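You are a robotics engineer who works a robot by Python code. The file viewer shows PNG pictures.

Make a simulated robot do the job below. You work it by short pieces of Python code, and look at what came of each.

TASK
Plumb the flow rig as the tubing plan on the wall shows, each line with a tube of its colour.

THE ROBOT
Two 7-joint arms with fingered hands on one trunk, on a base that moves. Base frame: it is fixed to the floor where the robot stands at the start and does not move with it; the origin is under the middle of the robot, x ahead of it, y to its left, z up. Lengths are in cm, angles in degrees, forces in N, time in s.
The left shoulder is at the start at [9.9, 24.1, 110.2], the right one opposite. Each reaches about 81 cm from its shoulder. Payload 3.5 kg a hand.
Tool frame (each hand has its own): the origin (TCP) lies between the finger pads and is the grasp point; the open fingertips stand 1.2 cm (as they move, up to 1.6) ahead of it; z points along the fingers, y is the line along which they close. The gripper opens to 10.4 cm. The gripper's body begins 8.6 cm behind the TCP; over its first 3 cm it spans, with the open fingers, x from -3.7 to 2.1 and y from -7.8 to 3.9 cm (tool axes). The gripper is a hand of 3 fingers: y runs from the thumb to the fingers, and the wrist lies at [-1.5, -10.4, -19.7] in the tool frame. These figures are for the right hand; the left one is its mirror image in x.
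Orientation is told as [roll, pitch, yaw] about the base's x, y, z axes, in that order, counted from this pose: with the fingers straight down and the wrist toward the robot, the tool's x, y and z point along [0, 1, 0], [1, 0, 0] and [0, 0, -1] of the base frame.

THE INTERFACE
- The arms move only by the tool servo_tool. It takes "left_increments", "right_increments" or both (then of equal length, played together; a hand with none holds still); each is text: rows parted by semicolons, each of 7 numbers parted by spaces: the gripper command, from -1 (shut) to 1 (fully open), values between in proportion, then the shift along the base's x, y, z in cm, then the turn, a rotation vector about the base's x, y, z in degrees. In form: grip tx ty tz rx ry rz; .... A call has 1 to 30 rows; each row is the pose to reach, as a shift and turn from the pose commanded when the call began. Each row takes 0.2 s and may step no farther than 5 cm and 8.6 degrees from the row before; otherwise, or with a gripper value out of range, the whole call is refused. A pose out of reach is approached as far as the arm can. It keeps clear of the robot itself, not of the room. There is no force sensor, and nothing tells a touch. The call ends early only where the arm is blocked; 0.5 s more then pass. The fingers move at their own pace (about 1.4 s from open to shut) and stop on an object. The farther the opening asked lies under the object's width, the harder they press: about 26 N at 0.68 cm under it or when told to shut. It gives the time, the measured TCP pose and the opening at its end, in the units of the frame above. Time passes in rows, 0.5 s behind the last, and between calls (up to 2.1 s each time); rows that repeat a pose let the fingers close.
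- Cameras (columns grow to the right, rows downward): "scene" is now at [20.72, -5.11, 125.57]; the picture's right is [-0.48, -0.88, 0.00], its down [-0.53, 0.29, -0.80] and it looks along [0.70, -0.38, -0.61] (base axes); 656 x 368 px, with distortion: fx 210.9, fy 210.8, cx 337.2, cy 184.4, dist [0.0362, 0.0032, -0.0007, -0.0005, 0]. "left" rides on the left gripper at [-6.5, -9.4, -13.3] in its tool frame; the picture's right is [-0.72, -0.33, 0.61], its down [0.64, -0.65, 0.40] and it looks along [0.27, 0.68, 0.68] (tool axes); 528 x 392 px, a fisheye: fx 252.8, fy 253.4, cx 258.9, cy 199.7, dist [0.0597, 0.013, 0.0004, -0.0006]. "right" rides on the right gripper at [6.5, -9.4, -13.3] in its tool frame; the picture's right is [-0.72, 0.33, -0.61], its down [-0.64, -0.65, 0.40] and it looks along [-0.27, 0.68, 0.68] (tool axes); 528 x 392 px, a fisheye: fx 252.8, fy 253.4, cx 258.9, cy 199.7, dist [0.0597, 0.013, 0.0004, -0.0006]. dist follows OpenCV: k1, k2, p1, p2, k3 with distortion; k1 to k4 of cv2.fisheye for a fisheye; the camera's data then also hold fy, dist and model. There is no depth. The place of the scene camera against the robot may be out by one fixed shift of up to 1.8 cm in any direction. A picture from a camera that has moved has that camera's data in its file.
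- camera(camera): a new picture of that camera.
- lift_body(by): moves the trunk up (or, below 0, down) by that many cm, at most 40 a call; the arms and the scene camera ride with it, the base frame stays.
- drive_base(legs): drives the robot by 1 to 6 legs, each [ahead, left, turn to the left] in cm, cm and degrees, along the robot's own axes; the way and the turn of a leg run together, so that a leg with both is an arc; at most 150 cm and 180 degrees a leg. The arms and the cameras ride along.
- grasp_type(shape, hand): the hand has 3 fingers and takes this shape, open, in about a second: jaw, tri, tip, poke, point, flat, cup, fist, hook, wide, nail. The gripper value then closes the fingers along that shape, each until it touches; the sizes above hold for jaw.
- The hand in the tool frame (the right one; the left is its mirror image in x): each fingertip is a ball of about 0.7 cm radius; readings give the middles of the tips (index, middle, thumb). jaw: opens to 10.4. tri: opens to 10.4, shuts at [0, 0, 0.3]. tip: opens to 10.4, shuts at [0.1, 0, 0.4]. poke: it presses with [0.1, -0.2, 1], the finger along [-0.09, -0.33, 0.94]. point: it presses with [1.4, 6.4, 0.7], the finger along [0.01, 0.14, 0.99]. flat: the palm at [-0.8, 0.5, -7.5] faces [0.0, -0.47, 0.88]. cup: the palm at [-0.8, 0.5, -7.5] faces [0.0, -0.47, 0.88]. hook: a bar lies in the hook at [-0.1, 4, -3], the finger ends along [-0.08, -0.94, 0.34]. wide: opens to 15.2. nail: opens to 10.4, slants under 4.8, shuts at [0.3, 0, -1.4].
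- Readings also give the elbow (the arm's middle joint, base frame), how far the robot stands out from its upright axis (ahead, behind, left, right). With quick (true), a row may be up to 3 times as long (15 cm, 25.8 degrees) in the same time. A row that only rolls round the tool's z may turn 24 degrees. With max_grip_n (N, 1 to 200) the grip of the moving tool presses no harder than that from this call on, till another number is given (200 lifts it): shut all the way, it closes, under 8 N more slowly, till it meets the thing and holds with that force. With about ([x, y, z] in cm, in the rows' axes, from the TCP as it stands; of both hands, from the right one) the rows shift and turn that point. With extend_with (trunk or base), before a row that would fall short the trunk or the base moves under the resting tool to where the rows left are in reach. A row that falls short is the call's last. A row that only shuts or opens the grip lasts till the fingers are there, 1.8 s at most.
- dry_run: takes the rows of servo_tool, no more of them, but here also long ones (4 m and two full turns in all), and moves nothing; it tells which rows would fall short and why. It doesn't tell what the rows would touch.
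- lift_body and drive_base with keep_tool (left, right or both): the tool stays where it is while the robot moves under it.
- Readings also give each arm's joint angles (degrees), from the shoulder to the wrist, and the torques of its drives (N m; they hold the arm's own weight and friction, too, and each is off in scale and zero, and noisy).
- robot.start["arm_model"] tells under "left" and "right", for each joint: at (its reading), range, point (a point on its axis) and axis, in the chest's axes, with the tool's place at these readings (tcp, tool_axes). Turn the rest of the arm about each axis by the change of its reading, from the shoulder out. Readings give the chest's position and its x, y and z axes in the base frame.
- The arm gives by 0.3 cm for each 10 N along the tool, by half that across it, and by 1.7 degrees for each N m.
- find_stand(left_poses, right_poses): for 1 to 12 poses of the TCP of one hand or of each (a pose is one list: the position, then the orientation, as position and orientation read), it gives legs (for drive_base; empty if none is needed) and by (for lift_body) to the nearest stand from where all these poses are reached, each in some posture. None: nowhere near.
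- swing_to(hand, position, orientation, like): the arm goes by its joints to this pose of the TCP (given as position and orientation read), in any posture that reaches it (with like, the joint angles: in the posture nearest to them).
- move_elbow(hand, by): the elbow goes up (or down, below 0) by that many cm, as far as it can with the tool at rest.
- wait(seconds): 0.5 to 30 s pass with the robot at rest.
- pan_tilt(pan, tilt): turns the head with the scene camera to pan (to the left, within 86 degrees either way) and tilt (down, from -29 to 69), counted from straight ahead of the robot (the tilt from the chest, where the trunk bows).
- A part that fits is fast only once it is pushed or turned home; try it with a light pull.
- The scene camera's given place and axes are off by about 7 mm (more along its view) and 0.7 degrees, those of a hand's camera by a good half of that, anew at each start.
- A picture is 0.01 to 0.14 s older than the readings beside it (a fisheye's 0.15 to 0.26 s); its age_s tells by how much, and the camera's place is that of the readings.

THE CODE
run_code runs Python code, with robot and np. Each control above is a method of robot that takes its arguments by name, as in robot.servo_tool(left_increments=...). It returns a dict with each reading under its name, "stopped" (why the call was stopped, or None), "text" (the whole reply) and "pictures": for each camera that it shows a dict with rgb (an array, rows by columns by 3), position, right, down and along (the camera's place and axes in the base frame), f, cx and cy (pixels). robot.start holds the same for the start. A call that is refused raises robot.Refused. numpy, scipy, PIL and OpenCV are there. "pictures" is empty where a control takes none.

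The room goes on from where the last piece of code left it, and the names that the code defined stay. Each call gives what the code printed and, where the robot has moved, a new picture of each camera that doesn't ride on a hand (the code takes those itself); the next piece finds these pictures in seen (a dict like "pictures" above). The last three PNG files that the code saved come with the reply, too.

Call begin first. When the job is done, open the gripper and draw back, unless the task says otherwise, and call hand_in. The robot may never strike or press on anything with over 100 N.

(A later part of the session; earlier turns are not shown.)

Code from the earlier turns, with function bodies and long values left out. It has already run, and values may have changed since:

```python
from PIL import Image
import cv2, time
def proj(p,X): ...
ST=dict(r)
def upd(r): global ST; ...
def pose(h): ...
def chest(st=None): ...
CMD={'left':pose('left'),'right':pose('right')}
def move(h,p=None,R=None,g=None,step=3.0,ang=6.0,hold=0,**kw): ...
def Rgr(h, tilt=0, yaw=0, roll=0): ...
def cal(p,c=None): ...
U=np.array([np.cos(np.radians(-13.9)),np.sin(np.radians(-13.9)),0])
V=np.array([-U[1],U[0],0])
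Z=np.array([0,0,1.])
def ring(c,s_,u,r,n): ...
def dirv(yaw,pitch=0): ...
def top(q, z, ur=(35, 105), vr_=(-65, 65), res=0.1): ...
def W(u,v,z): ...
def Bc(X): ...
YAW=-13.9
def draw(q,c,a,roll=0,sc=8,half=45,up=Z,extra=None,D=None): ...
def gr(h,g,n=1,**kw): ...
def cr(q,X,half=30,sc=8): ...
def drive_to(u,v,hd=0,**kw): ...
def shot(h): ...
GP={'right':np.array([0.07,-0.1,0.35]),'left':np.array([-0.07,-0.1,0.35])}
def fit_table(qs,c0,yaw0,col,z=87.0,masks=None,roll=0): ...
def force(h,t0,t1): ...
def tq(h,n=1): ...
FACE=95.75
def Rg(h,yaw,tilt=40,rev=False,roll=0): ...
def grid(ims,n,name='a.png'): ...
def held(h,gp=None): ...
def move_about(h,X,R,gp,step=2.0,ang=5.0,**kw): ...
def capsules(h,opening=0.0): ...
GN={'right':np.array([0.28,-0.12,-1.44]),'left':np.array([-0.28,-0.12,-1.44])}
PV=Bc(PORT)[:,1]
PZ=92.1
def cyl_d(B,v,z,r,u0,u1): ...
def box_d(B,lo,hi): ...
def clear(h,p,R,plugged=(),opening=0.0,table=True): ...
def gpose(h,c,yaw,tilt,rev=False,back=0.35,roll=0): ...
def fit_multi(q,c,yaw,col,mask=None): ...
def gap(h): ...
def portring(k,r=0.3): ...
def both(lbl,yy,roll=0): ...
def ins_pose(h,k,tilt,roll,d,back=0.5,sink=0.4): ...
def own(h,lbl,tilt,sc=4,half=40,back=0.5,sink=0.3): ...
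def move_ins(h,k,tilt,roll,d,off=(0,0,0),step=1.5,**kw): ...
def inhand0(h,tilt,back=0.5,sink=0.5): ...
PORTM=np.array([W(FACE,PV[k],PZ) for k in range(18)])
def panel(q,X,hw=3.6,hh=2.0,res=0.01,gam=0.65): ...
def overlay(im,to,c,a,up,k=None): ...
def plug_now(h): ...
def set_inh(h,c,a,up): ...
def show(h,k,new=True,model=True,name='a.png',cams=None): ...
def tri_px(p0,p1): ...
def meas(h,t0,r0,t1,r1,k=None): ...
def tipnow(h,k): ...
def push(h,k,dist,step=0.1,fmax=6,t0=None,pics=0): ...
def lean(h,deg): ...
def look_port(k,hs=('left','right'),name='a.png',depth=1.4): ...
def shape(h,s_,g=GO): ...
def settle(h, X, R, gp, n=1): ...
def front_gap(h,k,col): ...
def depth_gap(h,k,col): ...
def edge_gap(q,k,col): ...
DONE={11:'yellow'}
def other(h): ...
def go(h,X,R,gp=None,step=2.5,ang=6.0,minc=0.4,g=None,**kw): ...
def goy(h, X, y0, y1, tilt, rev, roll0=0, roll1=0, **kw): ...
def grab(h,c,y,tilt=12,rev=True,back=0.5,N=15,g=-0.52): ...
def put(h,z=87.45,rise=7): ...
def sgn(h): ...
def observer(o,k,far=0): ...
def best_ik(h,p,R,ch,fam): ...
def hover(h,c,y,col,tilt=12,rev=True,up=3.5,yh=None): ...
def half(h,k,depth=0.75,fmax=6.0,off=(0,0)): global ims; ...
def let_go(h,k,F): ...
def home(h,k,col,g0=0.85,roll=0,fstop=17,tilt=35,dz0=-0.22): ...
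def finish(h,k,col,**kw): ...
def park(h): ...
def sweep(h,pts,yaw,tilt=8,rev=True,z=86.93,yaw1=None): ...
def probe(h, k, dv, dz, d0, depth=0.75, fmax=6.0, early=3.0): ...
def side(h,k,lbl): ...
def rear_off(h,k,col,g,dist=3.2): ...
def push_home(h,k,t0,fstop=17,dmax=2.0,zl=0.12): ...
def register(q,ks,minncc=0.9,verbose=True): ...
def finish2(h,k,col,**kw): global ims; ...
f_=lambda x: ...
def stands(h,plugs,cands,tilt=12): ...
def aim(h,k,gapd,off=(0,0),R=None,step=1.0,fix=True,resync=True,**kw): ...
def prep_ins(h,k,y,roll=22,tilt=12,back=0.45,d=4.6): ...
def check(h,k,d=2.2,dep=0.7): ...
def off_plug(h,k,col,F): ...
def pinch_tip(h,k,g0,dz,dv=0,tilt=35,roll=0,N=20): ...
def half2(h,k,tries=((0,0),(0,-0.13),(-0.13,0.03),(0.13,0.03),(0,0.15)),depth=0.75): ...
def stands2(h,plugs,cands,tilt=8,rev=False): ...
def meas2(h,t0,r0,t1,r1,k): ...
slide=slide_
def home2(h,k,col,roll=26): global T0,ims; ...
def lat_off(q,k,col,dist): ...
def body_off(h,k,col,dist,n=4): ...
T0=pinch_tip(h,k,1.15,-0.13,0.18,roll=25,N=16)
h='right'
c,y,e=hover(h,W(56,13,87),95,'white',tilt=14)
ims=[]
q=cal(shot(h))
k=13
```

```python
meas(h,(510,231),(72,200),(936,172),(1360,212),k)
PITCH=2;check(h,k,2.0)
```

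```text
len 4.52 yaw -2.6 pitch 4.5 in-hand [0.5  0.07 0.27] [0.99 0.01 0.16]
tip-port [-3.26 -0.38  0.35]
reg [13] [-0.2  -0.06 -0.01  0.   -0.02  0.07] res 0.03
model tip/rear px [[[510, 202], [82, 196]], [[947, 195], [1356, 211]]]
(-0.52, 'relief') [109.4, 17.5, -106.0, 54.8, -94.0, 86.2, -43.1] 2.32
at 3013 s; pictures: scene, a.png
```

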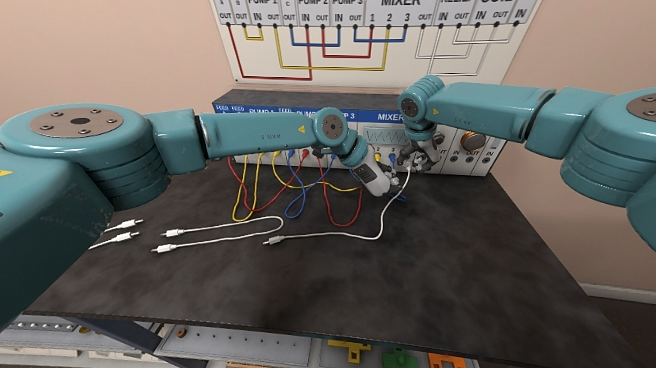

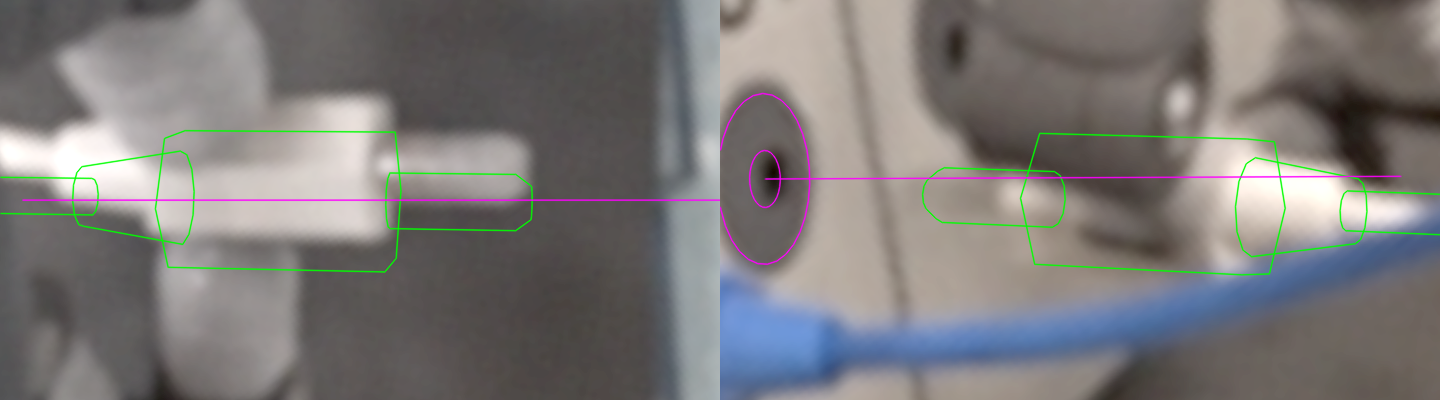

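```python
for kk in range(13,19):
  for t in (12,16,20):
    print(kk,t,[(r_,)+clear('right',*ins_pose('right',kk,t,r_,0.75),{j:1 for j in range(1,kk)},0.2) for r_ in (10,16,22,30,38,46)])
r=robot.camera(camera='right');print([k_ for k_ in r.keys()])
```

```text
13 12 [(10, -0.07, 'relief'), (16, -0.26, 'relief'), (22, -0.31, 'relief'), (30, -0.31, 'relief'), (38, -0.21, 'relief'), (46, -0.07, 'relief')]
13 16 [(10, 0.22, 'plug12'), (16, 0.22, 'relief'), (22, 0.17, 'relief'), (30, 0.17, 'relief'), (38, 0.29, 'relief'), (46, 0.46, 'relief')]
13 20 [(10, 0.22, 'plug12'), (16, 0.6, 'plug12'), (22, 0.64, 'relief'), (30, 0.65, 'relief'), (38, 0.79, 'relief'), (46, 0.79, 'mixer')]
14 12 [(10, -0.31, 'relief'), (16, -0.18, 'relief'), (22, -0.05, 'relief'), (30, -0.4, 'relief'), (38, -0.54, 'relief'), (46, -0.62, 'relief')]
14 16 [(10, 0.17, 'relief'), (16, 0.29, 'relief'), (22, 0.35, 'relief'), (30, 0.01, 'relief'), (38, -0.18, 'relief'), (46, -0.33, 'relief')]
14 20 [(10, 0.27, 'plug13'), (16, 0.66, 'plug13'), (22, 0.76, 'relief'), (30, 0.41, 'relief'), (38, 0.17, 'relief'), (46, -0.04, 'relief')]
15 12 [(10, -0.65, 'relief'), (16, -0.65, 'relief'), (22, -0.65, 'relief'), (30, -0.65, 'relief'), (38, -0.65, 'relief'), (46, -0.3, 'relief')]
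15 16 [(10, -0.36, 'relief'), (16, -0.36, 'relief'), (22, -0.36, 'relief'), (30, -0.36, 'relief'), (38, -0.36, 'relief'), (46, -0.14, 'relief')]
15 20 [(10, -0.07, 'relief'), (16, -0.08, 'relief'), (22, -0.08, 'relief'), (30, -0.08, 'relief'), (38, -0.08, 'relief'), (46, -0.02, 'relief')]
16 12 [(10, -0.11, 'coil'), (16, -0.11, 'coil'), (22, -0.24, 'coil'), (30, -0.35, 'coil'), (38, -0.45, 'coil'), (46, -0.45, 'coil')]
16 16 [(10, 0.32, 'plug15'), (16, 0.37, 'coil'), (22, 0.16, 'coil'), (30, -0.03, 'coil'), (38, -0.16, 'coil'), (46, -0.16, 'coil')]
16 20 [(10, 0.32, 'plug15'), (16, 0.7, 'plug15'), (22, 0.54, 'coil'), (30, 0.29, 'coil'), (38, 0.12, 'coil'), (46, 0.12, 'coil')]
17 12 [(10, -0.45, 'coil'), (16, -0.45, 'coil'), (22, -0.45, 'coil'), (30, -0.45, 'coil'), (38, -0.45, 'coil'), (46, -0.45, 'coil')]
17 16 [(10, -0.16, 'coil'), (16, -0.16, 'coil'), (22, -0.16, 'coil'), (30, -0.25, 'coil'), (38, -0.31, 'coil'), (46, -0.35, 'coil')]
17 20 [(10, 0.12, 'coil'), (16, 0.09, 'coil'), (22, 0.01, 'coil'), (30, -0.13, 'coil'), (38, -0.23, 'coil'), (46, -0.27, 'coil')]
18 12 [(10, -0.37, 'coil'), (16, -0.16, 'coil'), (22, 0.22, 'coil'), (30, 0.89, 'coil'), (38, 1.47, 'coil'), (46, 1.49, 'rig')]
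18 16 [(10, -0.1, 'coil'), (16, 0.08, 'coil'), (22, 0.4, 'coil'), (30, 1.01, 'coil'), (38, 1.5, 'rig'), (46, 1.5, 'rig')]
18 20 [(10, 0.11, 'plug17'), (16, 0.32, 'coil'), (22, 0.59, 'coil'), (30, 1.14, 'coil'), (38, 1.5, 'rig'), (46, 1.5, 'rig')]
['stopped', 'text', 'taken', 'pictures']
at 3013 s; pictures: none, as the robot has not moved
```

```python
move(h,CMD[h][0]-U*6,step=1.5)
o='left';go(o,CMD[o][0]+V*10+Z*4-U*2,CMD[o][1],gp=np.zeros(3))
go(h,W(80,-44,91),Rg(h,-10,12,True,0),step=1.5,ang=4)
put(h)
go(h,W(74,-52,100),Rg(h,0,18,True),gp=np.zeros(3))
go(o,W(84,-33,98),Rgr(o,62,-59,35),gp=np.zeros(3));upd(robot.wait(seconds=1.5))
q=register(cal(shot(o)),[13,14,15,16,17,18])
Xc=W(FACE-1,-49,98);im=cr(q,Xc,half=90,sc=6).copy();uv0=proj(q,Xc)
Image.fromarray(im).save('a.png')
for i in range(3):
    r=robot.camera(camera='right')['pictures']['right'];print(r['position'],r['along'],upd(robot.wait(seconds=0.5))['right_position'])
```

```text
put at [ 80.   -44.    87.45] gap 2.35
reg [13, 14, 15, 16, 17, 18] [ 0.   -0.03 -0.11  0.05  0.09  0.  ] res 0.41
[ 63.67 -59.44 114.41] [-0.21 -0.65 -0.73] [59.43, -68.24, 99.99]
[ 63.67 -59.44 114.41] [-0.21 -0.65 -0.73] [59.43, -68.24, 99.99]
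[ 63.67 -59.44 114.41] [-0.21 -0.65 -0.73] [59.43, -68.24, 99.99]
at 3028 s; pictures: scene, a.png
```

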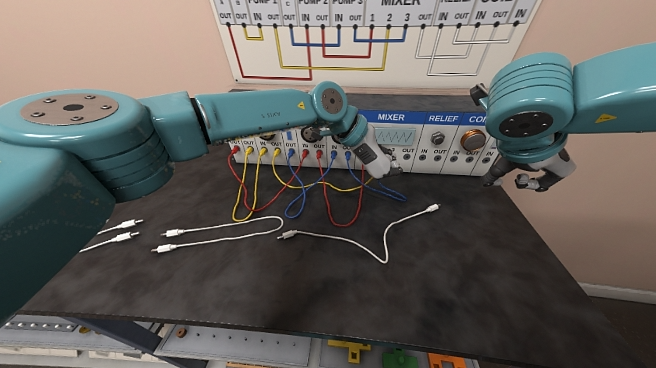

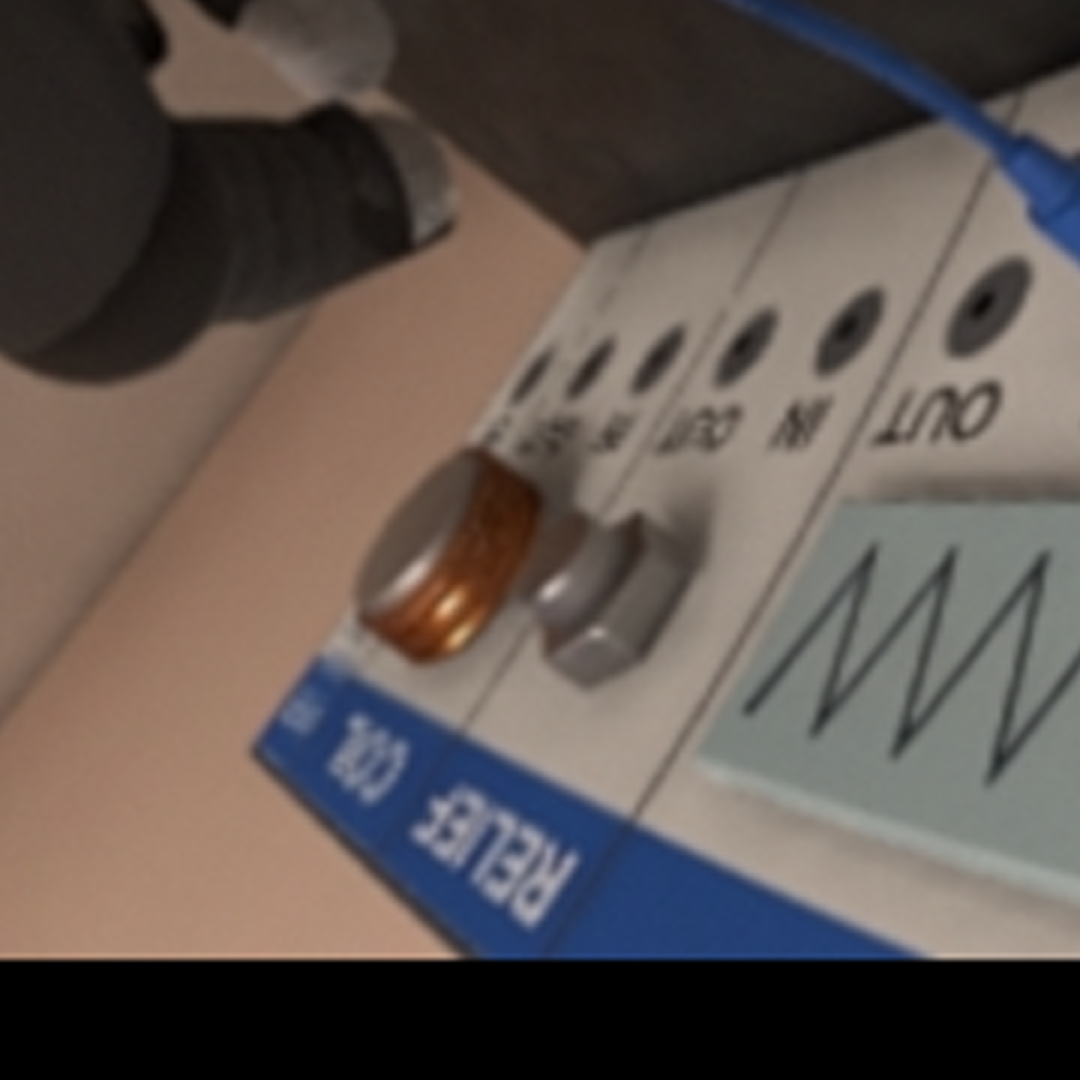

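```python
half_,sc_=90,6;lo=(proj(q,Xc)-half_).astype(int)
px=lambda X:(proj(q,X)-lo)*sc_+sc_/2-.5
im2=im.copy()
def circ(v,z,r,du,col):
    cv2.polylines(im2,[(px(ring(W(FACE-du,v,z),V,Z,r,40))*16).astype(np.int32)],True,col,1,cv2.LINE_AA,4)
vr_=(PV[13]+PV[14])/2;vc=(PV[15]+PV[16])/2
circ(vr_,98.6,1.7,0,(0,255,0));circ(vr_,98.6,1.7,1.2,(0,255,0));circ(vr_,98.6,1.1,2.2,(255,255,0))
circ(vc,98.6,2.75,0,(0,255,255));circ(vc,98.6,2.75,2.0,(0,255,255))
Image.fromarray(im2[350:800,280:800]).resize((1040,900),Image.BICUBIC).save('a.png')
```

```text
at 3028 s; pictures: a.png
```

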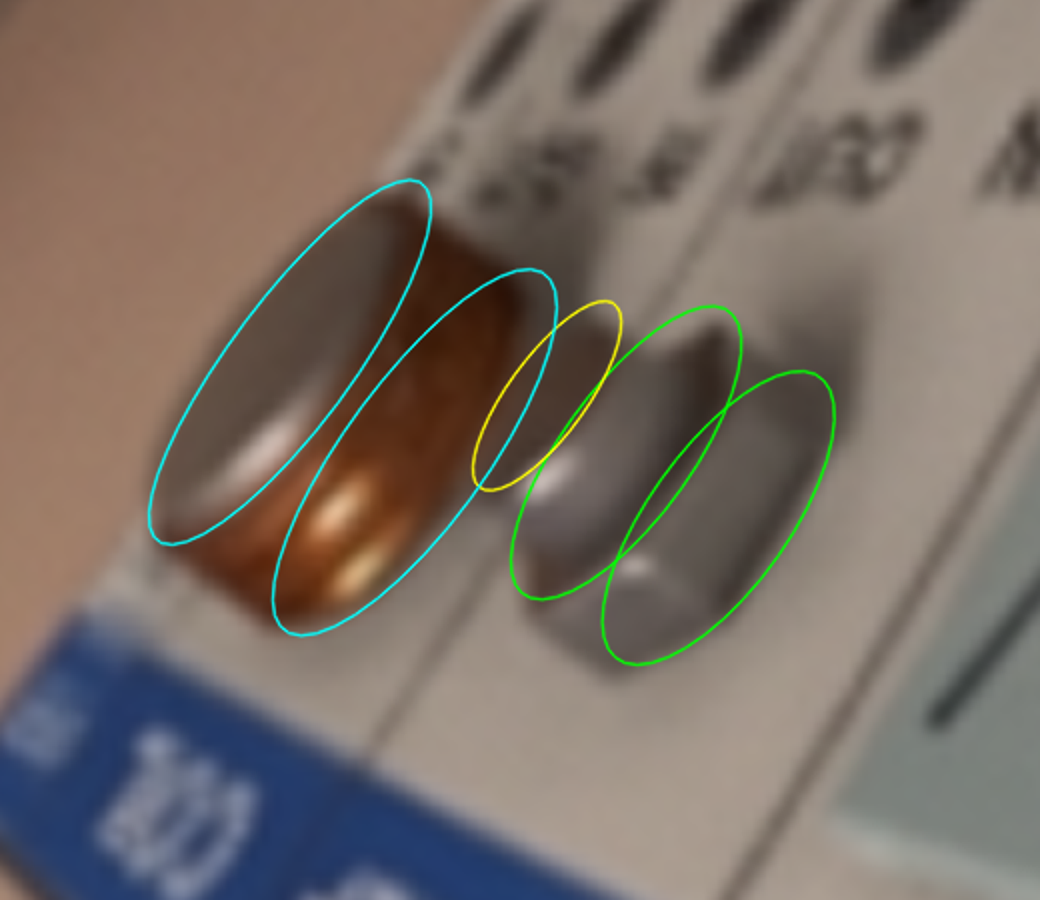

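```python
def clear(h,p,R,plugged=(),opening=0.0,table=True):
    P_,r_=capsules(h,opening);B=Bc(p+P_@R.T);D={}
    D['rig']=box_d(B,[FACE,-63,0],[125,16.5,104.5])
    for nm,k in [('p1',2),('p2',5),('p3',7),('coil',15)]: D[nm]=cyl_d(B,(PV[k]+PV[k+1])/2,98.75,2.7,FACE-(2.0 if nm=='coil' else 1.3),FACE+1)
    vr_=(PV[13]+PV[14])/2
    D['relief']=np.minimum(cyl_d(B,vr_,98.75,1.75,FACE-1.25,FACE+1),cyl_d(B,vr_,98.75,1.1,FACE-2.2,FACE+1))
    D['mixer']=box_d(B,[FACE-0.9,-39.3,96],[FACE+1,-25,101.2])
    for k in plugged:
        D['plug%d'%k]=np.minimum(cyl_d(B,PV[k-1],PZ,0.75,FACE-2.3,FACE),cyl_d(B,PV[k-1],PZ,0.42,FACE-3.6,FACE))
    if table: D['table']=B[:,2]-86.1
    D={k:(v-r_).min() for k,v in D.items()}
    k=min(D,key=D.get);return float(round(D[k],2)),k
for kk in range(13,19):
  for t in (14,18):
    print(kk,t,[(r_,clear('right',*ins_pose('right',kk,t,r_,0.75),{j:1 for j in range(1,kk)},0.2)[0]) for r_ in (10,16,22,30,38,46)])
def rest(h,tmax=4):
    p0=None
    for i in range(int(tmax/0.5)):
        p1=(tuple(upd(robot.wait(seconds=0.5))[h+'_position']),tuple(ST[other(h)+'_position']))
        if p1==p0: return True
        p0=p1
    print('not at rest');return False
_show=show
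def show(h,k,**kw):
    rest(h);_show(h,k,**kw)
go(o,W(74,-8,106),Rgr(o,45,-45,15),gp=np.zeros(3))
ims=[];c,y,e=hover(h,W(80.4,-44,87),-35,'white',tilt=18);grid(ims,1)
```

```text
13 14 [(10, 0.22), (16, 0.26), (22, 0.06), (30, 0.09), (38, 0.2), (46, 0.33)]
13 18 [(10, 0.22), (16, 0.61), (22, 0.53), (30, 0.59), (38, 0.73), (46, 0.76)]
14 14 [(10, 0.04), (16, 0.22), (22, 0.44), (30, -0.03), (38, -0.27), (46, -0.38)]
14 18 [(10, 0.28), (16, 0.66), (22, 0.83), (30, 0.38), (38, 0.11), (46, -0.06)]
15 14 [(10, -0.4), (16, -0.48), (22, -0.51), (30, -0.51), (38, -0.32), (46, 0.26)]
15 18 [(10, -0.08), (16, -0.19), (22, -0.22), (30, -0.22), (38, -0.09), (46, 0.39)]
16 14 [(10, 0.13), (16, 0.13), (22, -0.02), (30, -0.17), (38, -0.31), (46, -0.31)]
16 18 [(10, 0.32), (16, 0.58), (22, 0.36), (30, 0.15), (38, -0.02), (46, -0.02)]
17 14 [(10, -0.31), (16, -0.31), (22, -0.31), (30, -0.31), (38, -0.31), (46, -0.34)]
17 18 [(10, -0.02), (16, -0.02), (22, -0.05), (30, -0.15), (38, -0.19), (46, -0.26)]
18 14 [(10, -0.19), (16, 0.02), (22, 0.37), (30, 1.01), (38, 1.5), (46, 1.5)]
18 18 [(10, 0.08), (16, 0.25), (22, 0.55), (30, 1.13), (38, 1.5), (46, 1.5)]
plug [ 80.51 -43.8   87.  ] -55.9 fit 0.141
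at 3034 s; pictures: scene, a.png
```

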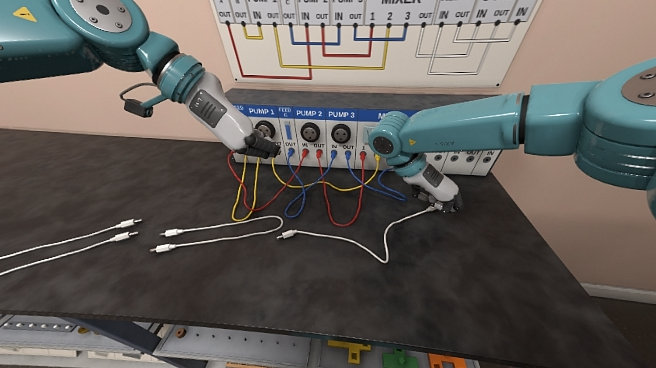

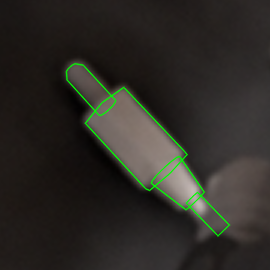

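```python
p_,R_,X=gpose(h,c,y,18,True,0.55);print(best_ik(h,p_,R_,chest(),'B'),clear(h,p_,R_,DONE,1.4,table=False))
ims=[];c,y,e=hover(h,c,y,'white',tilt=18)
grab(h,c,y,tilt=18,back=0.55);grid(ims,2,'b.png')
go(h,W(80,-42,92),Rg(h,-35,18,True,10),step=1.2,ang=4)
PITCH=0
prep_ins(h,k,-35,tilt=18,roll=20)
```

```text
(6, [107.0, 9.0, -122.0, 51.0, -75.0, 109.0, 14.0]) (2.58, 'mixer')
plug [ 80.52 -43.8   87.  ] -56.0 fit 0.124
touch dz -0.15 [0.1, -0.1, -0.5, -0.1, -1.6] z 86.71
gap 2.46 2.22
gap 2.19 [117.7, 18.9, -118.8, 67.8, -89.7, 79.4, -28.4]
reg [14] [ 0.04  0.02 -0.03 -0.01  0.   -0.01] res 0.01
model tip/rear px [[[511, 201], [74, 199]], [[945, 200], [1360, 200]]]
at 3063 s; pictures: scene, b.png, a.png
```

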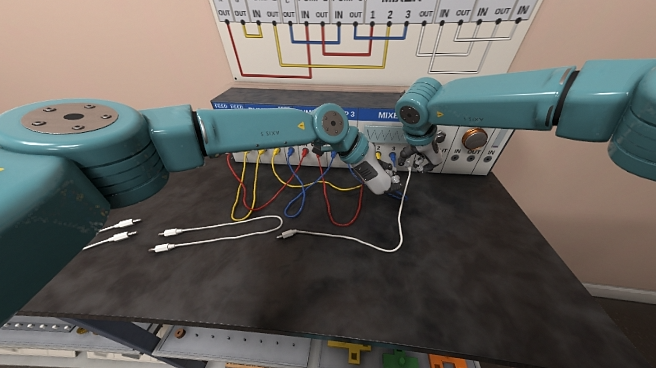

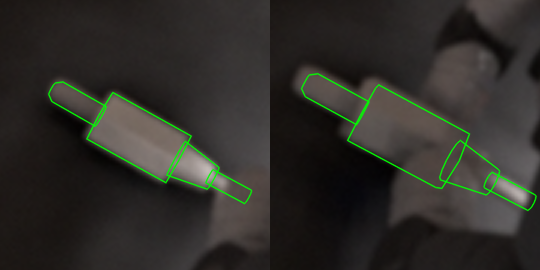

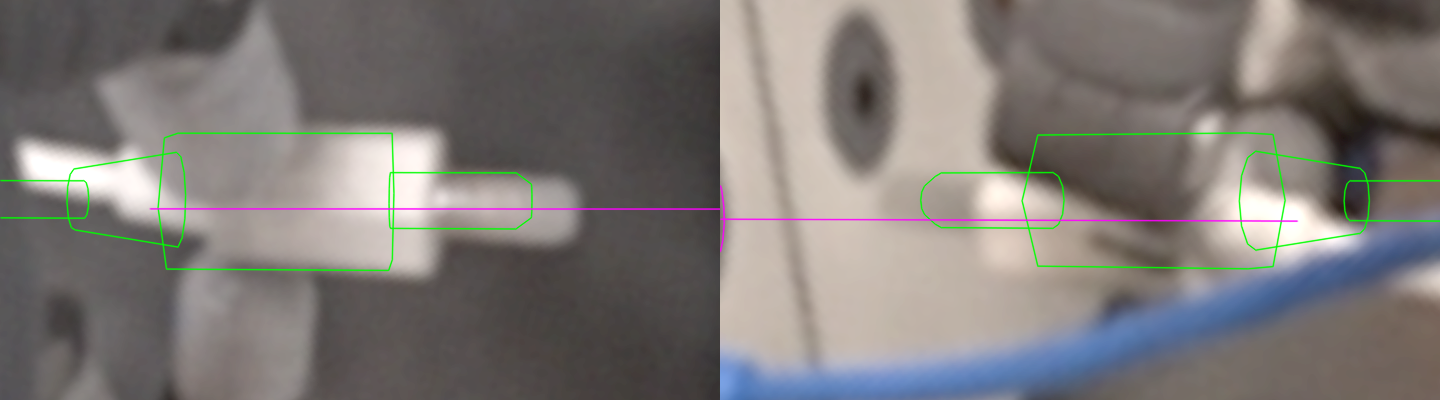

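```python
meas(h,(558,211),(122,184),(900,205),(1315,232),k)
PITCH=1.5;check(h,k,1.9)
```

```text
len 4.50 yaw -2.5 pitch 2.7 in-hand [0.84 0.05 0.77] [0.97 0.02 0.25]
tip-port [-2.58  0.06  0.21]
reg [13, 14] [ 0.08 -0.04 -0.04 -0.01 -0.04  0.02] res 0.26
model tip/rear px [[[511, 201], [74, 198]], [[947, 196], [1356, 207]]]
(0.67, 'relief') [117.2, 18.5, -118.2, 64.6, -89.1, 79.5, -33.8] 2.33
at 3065 s; pictures: scene, a.png
```

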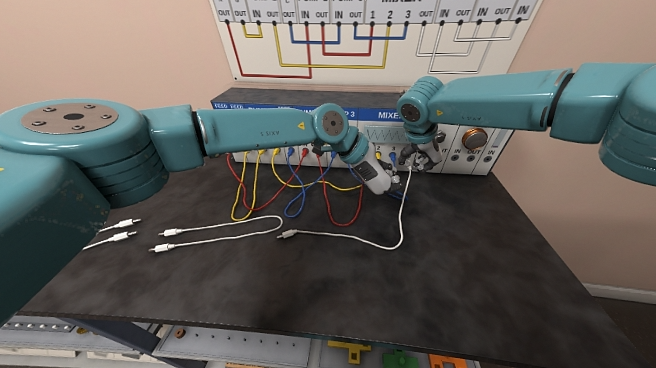

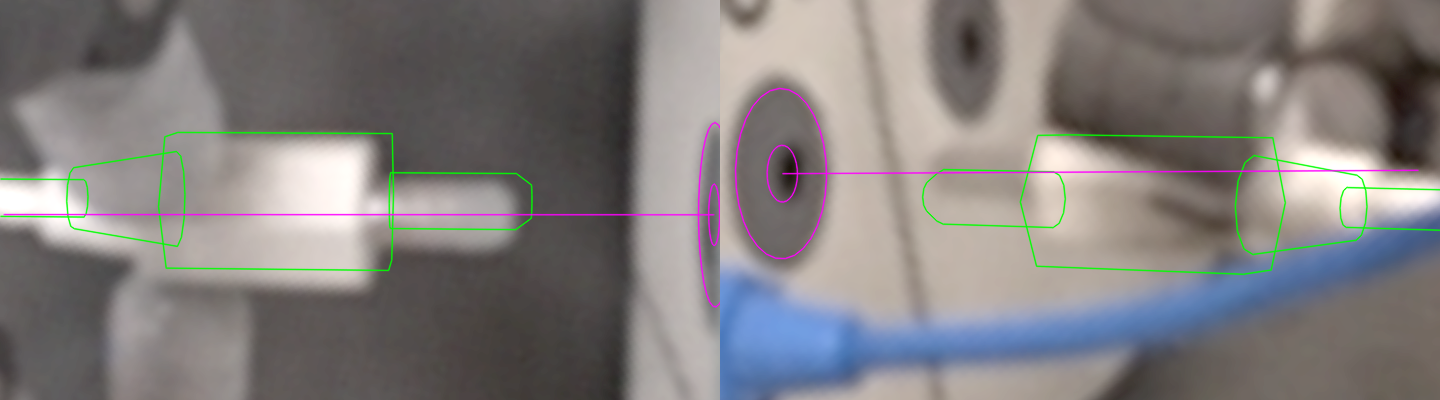

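```python
def start_in(h,k,**kw):
    global ims
    d,F=half2(h,k,**kw);ims=[];side(h,k,'in')
    if gap(h)<1.85: grid(ims,3,'b.png');raise RuntimeError('half insertion doubtful')
    let_go(h,k,F)
    o=other(h);s_=sgn(h)
    go(o,CMD[o][0]-V*9*sgn(o)+Z*1.8-U*1.2,CMD[o][1],gp=np.zeros(3))
    move_about(h,PORTM[k-1]-U*10+Z*7,Rg(h,0,25,True,10*s_),GN[h]);shape(h,'tip',-0.53)
    move_about(h,PORTM[k-1]-U*6.5+Z*3.5,Rg(h,0,35,True,0),GP[h],step=2);rest(h)
    look_port(k,(h,o),depth=0.65)
meas2(h,(498,217),(50,206),(950,175),(1360,185),k)
start_in(h,k,depth=0.8)
```

```text
len 4.44 yaw -1.2 pitch 1.0 in-hand [ 0.83 -0.01  0.52] [0.97 0.04 0.25]
tip-port [-1.85 -0.   -0.01]
bias [-0.03 -0.14  0.01]
-0.5:[ 0.1 -0.2 -0.2] -0.3:[ 0.1 -0.1 -0.3] -0.1:[-0.1 -0.1 -0.1] 0.0:[ 0.  -0.  -0.1] 0.1:[-0.  -0.1 -0.1] 0.2:[ 0.1  0.1 -0.3] 0.3:[1.6 0.2 0.2] 0.4:[ 2.3  0.6 -0.1] 0.5:[4.2 1.5 0.5] 0.6:[6.1 2.1 0.5] tip [ 0.35  0.04 -0.05]
clear (0.73, 'relief') gap 2.19
at 3094 s; pictures: scene, a.png
```

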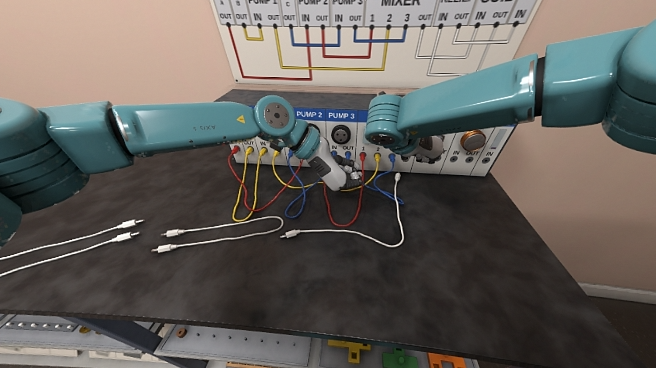

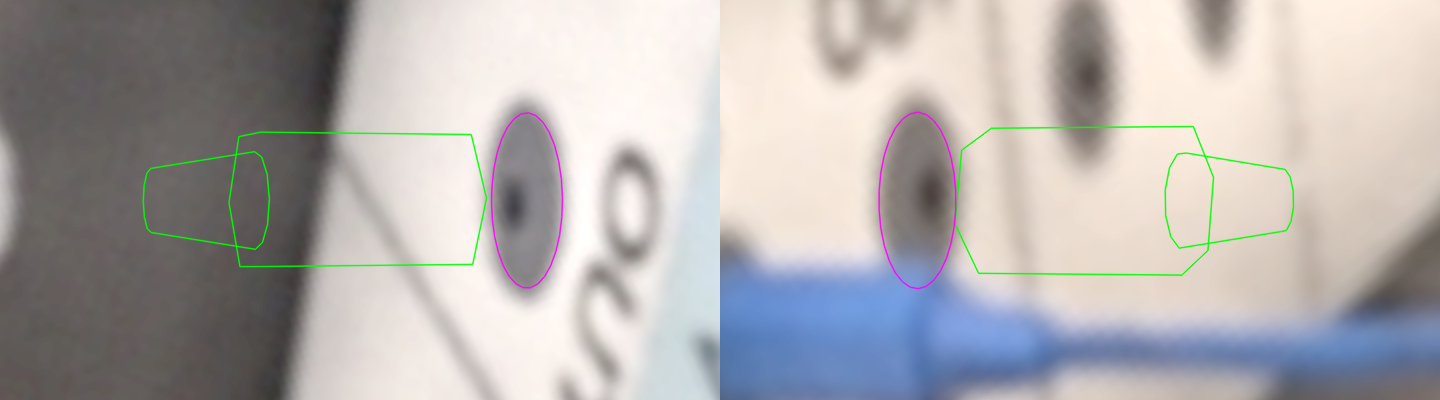

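```python
def half2(h,k,tries=((0,0),(-0.13,0),(0,-0.13),(0.13,0.03),(0,0.15),(-0.13,-0.13),(-0.13,0.13)),depth=0.75):
    aim(h,k,1.6);es=[]
    for d_ in (1.4,1.25,1.1,0.95,0.8,0.7):
        aim(h,k,d_,fix=False,resync=False,step=0.5);es.append(tipnow(h,k)+[d_,0,0])
    e=np.mean(es,0);print('bias',e);move(h,CMD[h][0]-W(*e)*0.9);B=CMD[h][0].copy()
    for dv,dz in tries:
        d,F,P0=probe(h,k,dv*sgn(h),dz,-0.7,depth=depth,fmax=5.2,early=3.5)
        if d>depth-0.05 and F[0]<5.0: break
        move(h,CMD[h][0]-U*0.7,step=0.5);move(h,B)
        if gap(h)<1.85: raise RuntimeError('grip changed')
    else: raise RuntimeError('no entry')
    print('clear',clear(h,*CMD[h],DONE,0.2),'gap',gap(h));return d,F
q=cal(shot(h));im=top(q,86.8,(80,98),(-48,-30),0.03);Image.fromarray(im).save('b.png')
c,y,e=fit_multi(q,W(91.5,-38.7,87),0,'white');print(Bc(c),y,e);Image.fromarray(draw(q,c,dirv(y+YAW),half=45,sc=4)).save('a.png')
```

```text
Traceback (most recent call last):
  File "code225", line 14, in <module>
    c,y,e=fit_multi(q,W(91.5,-38.7,87),0,'white');print(Bc(c),y,e);Image.fromarray(draw(q,c,dirv(y+YAW),half=45,sc=4)).save('a.png')
          ~~~~~~~~~^^^^^^^^^^^^^^^^^^^^^^^^^^^^^^
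  File "code52", line 21, in fit_multi
    return best[0],best[1]-YAW,best[2]
           ~~~~^^^
TypeError: 'NoneType' object is not subscriptable
at 3094 s; pictures: b.png
```

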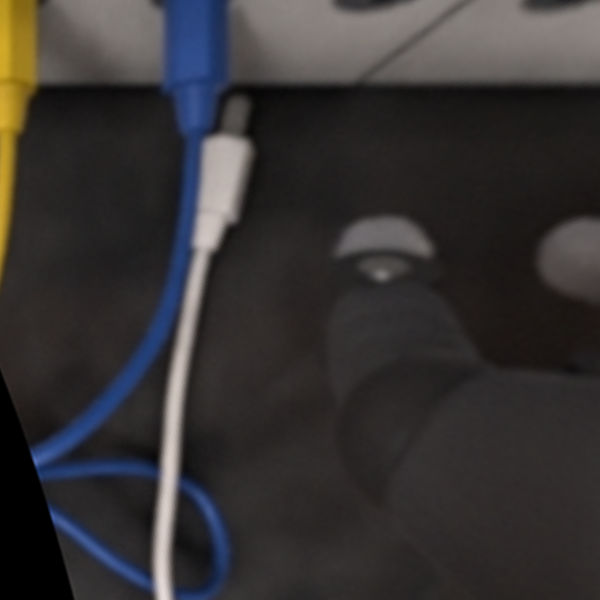

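```python
c=W(92.5,-36.7,87)
for tl in (35,45):
  for yy in (-10,10,25):
    out=[]
    for rl in (0,12):
        Rt=Rg(h,yy,tl,True,rl);p_=c+Z*0.15-Rt@GP[h];out.append((clear(h,p_,Rt,DONE,1.0,table=False),f_(best_ik(h,p_,Rt,chest(),'B'))))
    print(tl,yy,out)
try:
    c2,y2,a_=None,None,None
    r_=fit_table([q],c,YAW-10,'white');print(Bc(r_[0]),r_[1]-YAW,r_[2])
except Exception as e: print(e)
```

```text
35 -10 [((0.92, 'plug11'), 21), ((0.55, 'plug12'), 27)]
35 10 [((1.92, 'plug12'), 30), ((1.19, 'plug12'), 36)]
35 25 [((1.86, 'rig'), 30), ((1.7, 'rig'), 36)]
45 -10 [((1.58, 'plug11'), 21), ((1.11, 'plug12'), 27)]
45 10 [((2.37, 'plug12'), 29), ((1.69, 'plug12'), 32)]
45 25 [((2.12, 'rig'), 19), ((2.02, 'rig'), 24)]
[ 92.53 -36.49  87.  ] -12.925371771981608 0.1415469477894922
at 3094 s; pictures: none, as the robot has not moved
```

```python
c=r_[0];Rt=Rg(h,3,38,True,0)
go(h,W(87.5,-41,95),Rt,gp=GP[h],g=-0.52,max_grip_n=200)
go(h,W(89,-40.5,89),Rt,gp=GP[h],step=1.5)
go(h,c+Z*1.9-U*0.3,Rt,gp=GP[h],step=1.0)
e=c+Z*1.9-U*0.3-(pose(h)[0]+pose(h)[1]@GP[h]);print(e)
go(h,c+Z*0.18-U*0.1+e*0.5,Rt,gp=GP[h],step=0.7)
gr(h,-1,1,max_grip_n=5);upd(robot.wait(seconds=1.0));print(gap(h))
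go(h,W(89,-41,87.2),Rg(h,10,38,True),gp=GP[h],step=0.8,ang=3)
go(h,W(80,-47,87.2),Rg(h,0,35,True),gp=GP[h],step=0.8,ang=3);print(gap(h))
gr(h,-0.5,1,max_grip_n=200);upd(robot.wait(seconds=0.5))
go(h,W(78,-47,97),CMD[h][1],gp=GP[h])
o='left';go(o,W(74,-8,106),Rgr(o,45,-45,15),gp=np.zeros(3))
ims=[];c,y,e=hover(h,W(80,-47,87),-10,'white',tilt=16);grid(ims,1)
```

```text
[0.1  0.03 0.14]
2.12
1.99
plug [ 80.11 -47.07  87.  ] -44.6 fit 0.102
at 3118 s; pictures: scene, a.png
```

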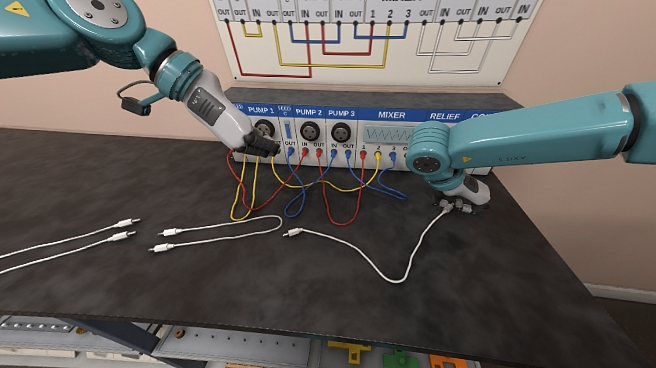

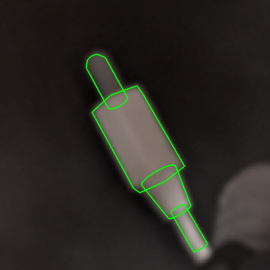

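```python
ims=[];c,y,e=hover(h,c,y,'white',tilt=18)
grab(h,c,y,tilt=18,back=0.4);grid(ims,2,'b.png')
go(h,W(80,-44,92),Rg(h,-30,18,True,10),step=1.2,ang=4)
PITCH=0
prep_ins(h,k,-30,tilt=18,roll=20,back=0.6)
```

```text
plug [ 80.16 -46.98  87.  ] -44.8 fit 0.118
touch dz -0.15 [0.1, 0.2, 0.4, 0.1, -1.9] z 86.83
gap 2.42 2.36
gap 2.38 [117.6, 20.4, -117.7, 69.9, -91.2, 79.8, -28.0]
reg [14, 15] [-0.2   0.01 -0.1  -0.01  0.01  0.02] res 0.49
model tip/rear px [[[511, 200], [73, 201]], [[943, 200], [1362, 201]]]
at 3148 s; pictures: scene, b.png, a.png
```

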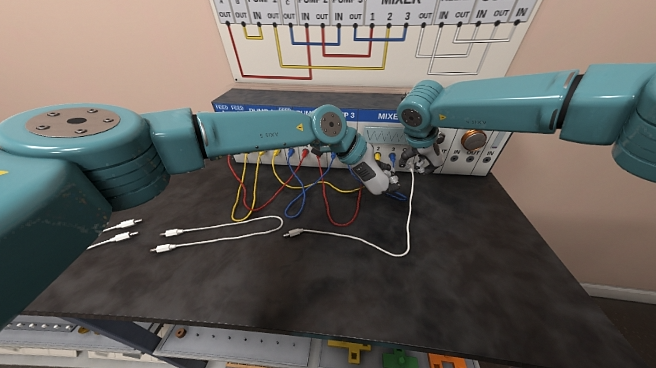

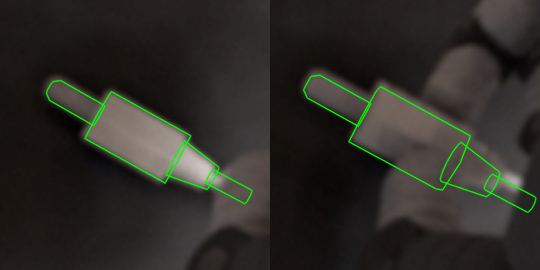

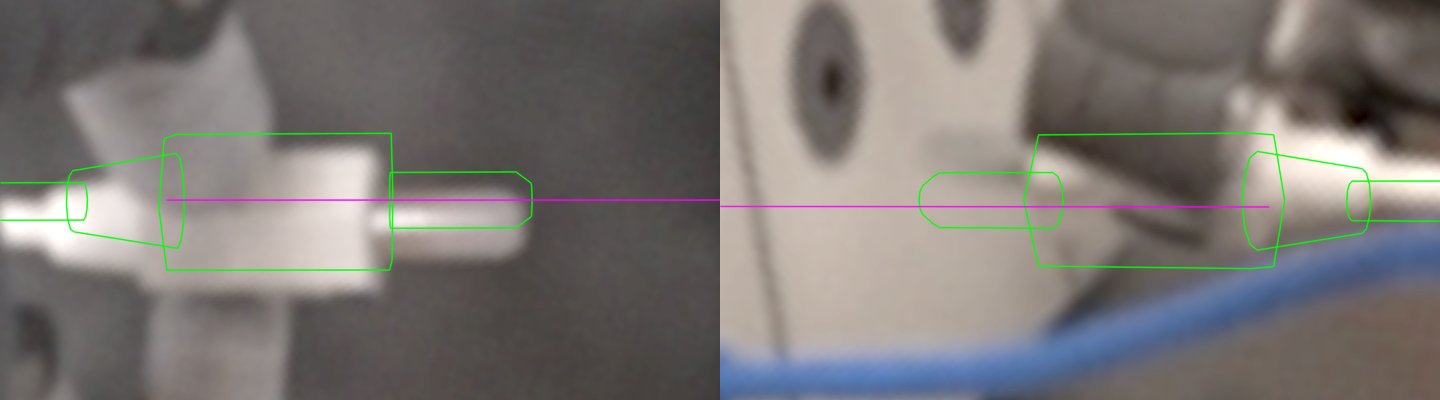

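```python
meas(h,(505,223),(58,224),(950,160),(1372,180),k)
PITCH=1;check(h,k,1.5)
```

```text
len 4.43 yaw 0.8 pitch 3.1 in-hand [ 0.5  -0.03  0.18] [ 0.96 -0.03  0.27]
tip-port [-3.41 -0.11  0.47]
reg [13] [-0.2  -0.04 -0.06 -0.01 -0.02  0.06] res 0.03
model tip/rear px [[[511, 201], [77, 198]], [[948, 198], [1354, 205]]]
(0.47, 'plug12') [114.3, 15.3, -116.7, 56.9, -88.8, 81.4, -35.2] 2.39
at 3152 s; pictures: scene, a.png
```

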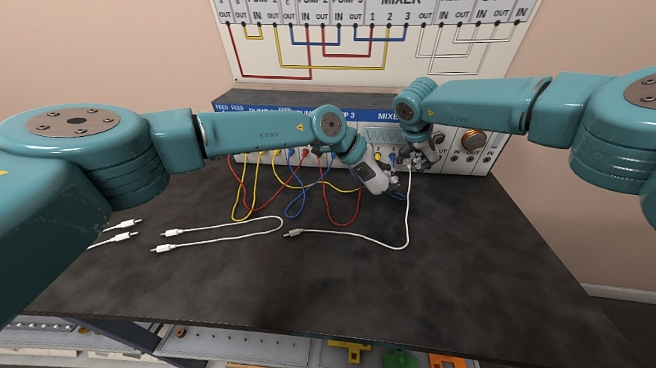

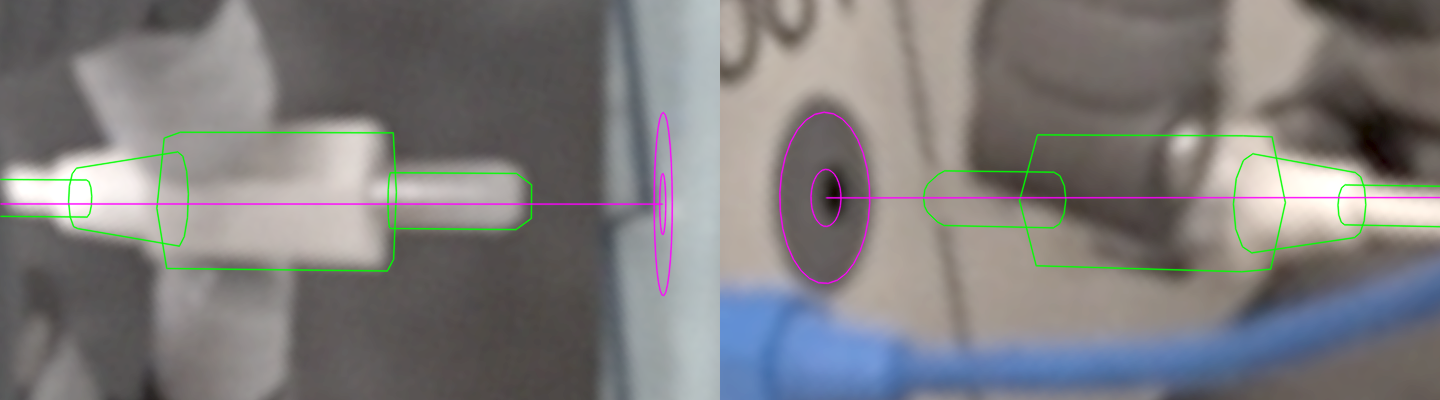

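```python
meas2(h,(505,194),(62,193),(950,202),(1360,205),k)
TR=((-0.12,0.03),(-0.24,0.03),(0,0.03),(-0.12,0.16),(-0.12,-0.1),(-0.24,0.16),(0,0.16),(0,-0.1),(-0.24,-0.1))
d,F=half2(h,k,tries=TR,depth=0.8)
look_port(k,(h,other(h)),depth=0.7)
```

```text
len 4.45 yaw -0.3 pitch 0.1 in-hand [ 0.44 -0.1   0.18] [ 0.96 -0.02  0.28]
tip-port [-1.34  0.1  -0.01]
bias [-0.08 -0.1   0.06]
-0.5:[ 0.1 -0.  -0.3] -0.3:[ 0.3  0.1 -0.3] -0.1:[ 0.2 -0.  -0.4] 0.0:[ 0.4 -0.1 -0.4] 0.1:[ 0.3  0.  -0.3] 0.2:[ 0.5  0.  -0.2] 0.3:[1.1 0.1 0. ] 0.4:[ 2.3 -0.2 -0.1] 0.5:[ 3.6 -0.2 -0.4] 0.6:[ 2.8 -0.1 -0.2] 0.7:[ 2.9 -0.1 -0.1] 0.8:[4.5 0.5 0.1] tip [ 0.94 -0.18  0.07]
clear (0.39, 'relief') gap 2.37
at 3170 s; pictures: scene, a.png
```

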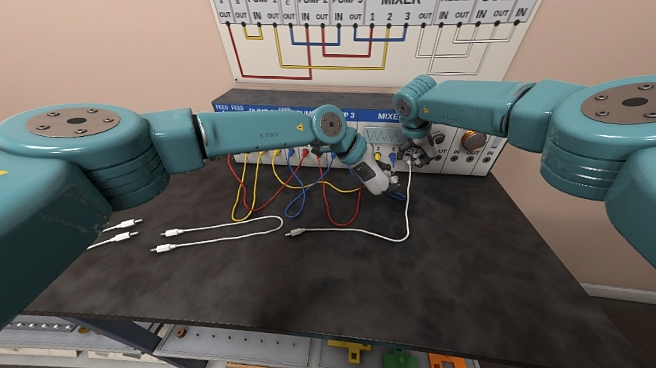

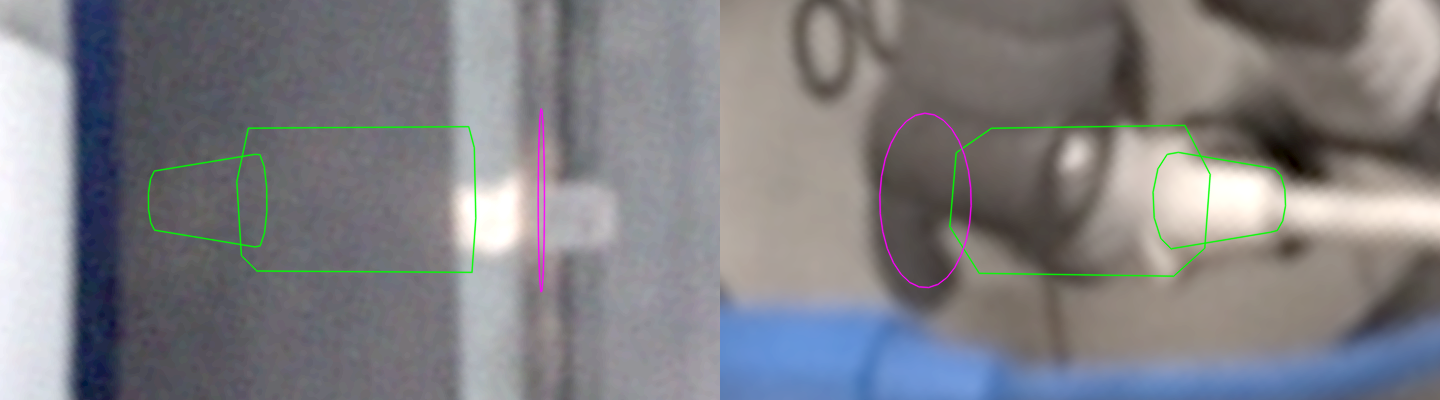

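```python
def release_look(h,k,F):
    global ims
    ims=[];let_go(h,k,F)
    o=other(h);s_=sgn(h)
    go(o,CMD[o][0]-V*9*sgn(o)+Z*1.8-U*1.2,CMD[o][1],gp=np.zeros(3))
    move_about(h,PORTM[k-1]-U*10+Z*7,Rg(h,0,25,True,10*s_),GN[h]);shape(h,'tip',-0.53)
    move_about(h,PORTM[k-1]-U*6.5+Z*3.5,Rg(h,0,35,True,0),GP[h],step=2);rest(h)
    look_port(k,(h,o),depth=0.7)
release_look(h,k,F)
```

```text
at 3184 s; pictures: scene, a.png
```

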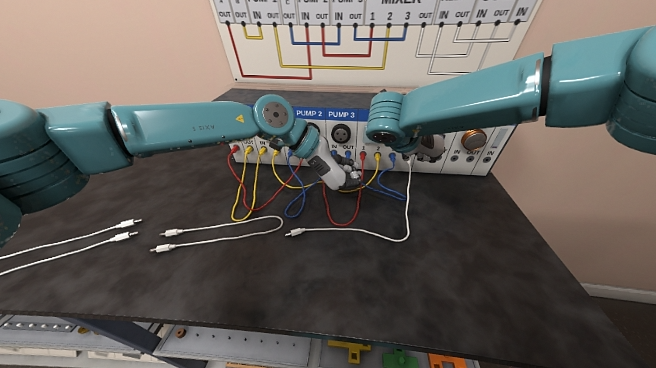

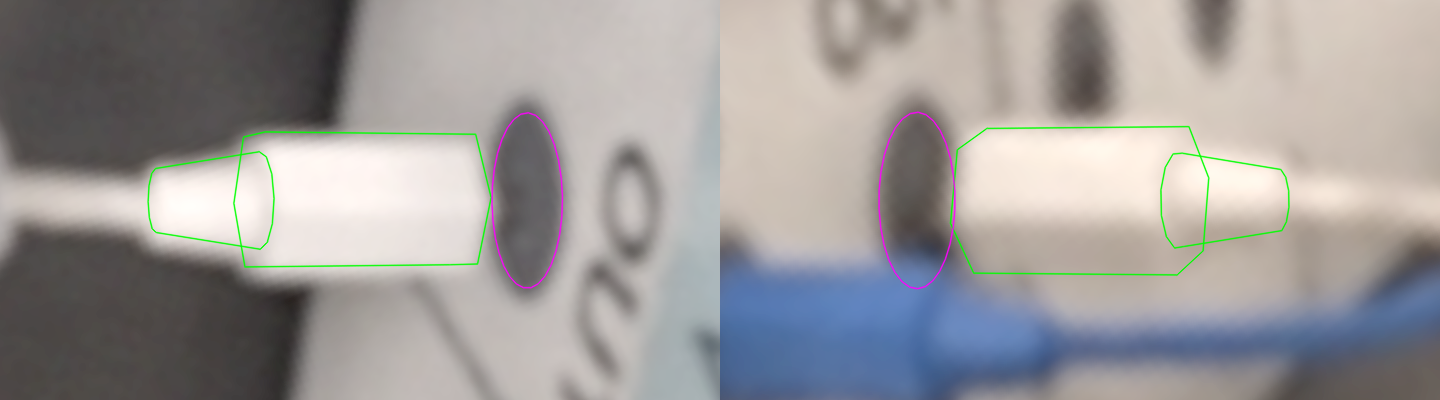

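```python
def home3(h,k,g0,r=0,roll=26,tilt=35,dv=0):
    global ims,T0
    dz=-0.03+0.5*r;sw=False
    for rl in (roll,0):
        Rt=Rg(h,0,tilt,True,rl*sgn(h));print('clear',rl,clear(h,PORTM[k-1]-U*1.2-Rt@GP[h],Rt,[j for j in DONE if j!=k],0),end=' ')
    print()
    for tr in range(4):
        ims=[];T0=pinch_tip(h,k,g0,dz,dv,roll=roll,tilt=tilt);F=force(h,T0,tq(h,2));g_=gap(h)
        if abs(F[2])<2.2 and 1.95<g_<(2.6 if sw else 2.33): break
        gr(h,-0.53,1,max_grip_n=200);upd(robot.wait(seconds=0.5));move(h,CMD[h][0]+Z*2.2,step=1)
        if g_>=2.33 and not sw: roll=0 if roll else 26;sw=True
        else: dz+=0.15*np.sign(F[2])
        print('again with dz',dz,'roll',roll)
    else: raise RuntimeError('pinch not neutral')
    move(h,CMD[h][0]-Z*np.clip(r*0.4,-0.12,0.12))
    F=push_home(h,k,T0,dmax=g0+1.25);grid(ims,3,'b.png');off_plug(h,k,'white',F)
for kk in range(13,19): print(kk,[(tl,rl,clear(h,PORTM[kk-1]-U*1.2-Rg(h,0,tl,True,rl)@GP[h],Rg(h,0,tl,True,rl),range(1,kk),0)[0]) for tl in (35,42) for rl in (0,26)])
home3(h,k,0.7,0,roll=28,tilt=38,dv=-0.05)
```

```text
13 [(35, 0, 0.58), (35, 26, 0.6), (42, 0, 0.47), (42, 26, 0.88)]
14 [(35, 0, 0.62), (35, 26, 1.22), (42, 0, 0.51), (42, 26, 1.42)]
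15 [(35, 0, 0.6), (35, 26, 0.27), (42, 0, 0.49), (42, 26, 0.74)]
16 [(35, 0, 0.65), (35, 26, 1.01), (42, 0, 0.55), (42, 26, 1.42)]
17 [(35, 0, 0.55), (35, 26, -0.33), (42, 0, 0.44), (42, 26, -0.05)]
18 [(35, 0, 0.5), (35, 26, 1.22), (42, 0, 0.39), (42, 26, 1.42)]
clear 28 (0.7, 'mixer') clear 0 (0.53, 'plug12') 
bias [0.01 0.07 0.08]
pinched 2.19 [0.7 0.4 0.5] [0.9 0.6 0.2]
d 1.52 3/0/-0 3/0/0 5/1/0 5/1/0 4/1/1 6/2/0 6/1/0 8/1/-0 10/1/-1 10/1/-0 7/1/-0 8/1/-0 9/2/-1 9/1/-1 12/2/-0 13/2/-0 16/2/-2 15/1/-0 18/1/0 gap 2.06 tot [-0.1  -0.01]
gaps [0.25, 0.51]
at 3222 s; pictures: scene, b.png, a.png
```

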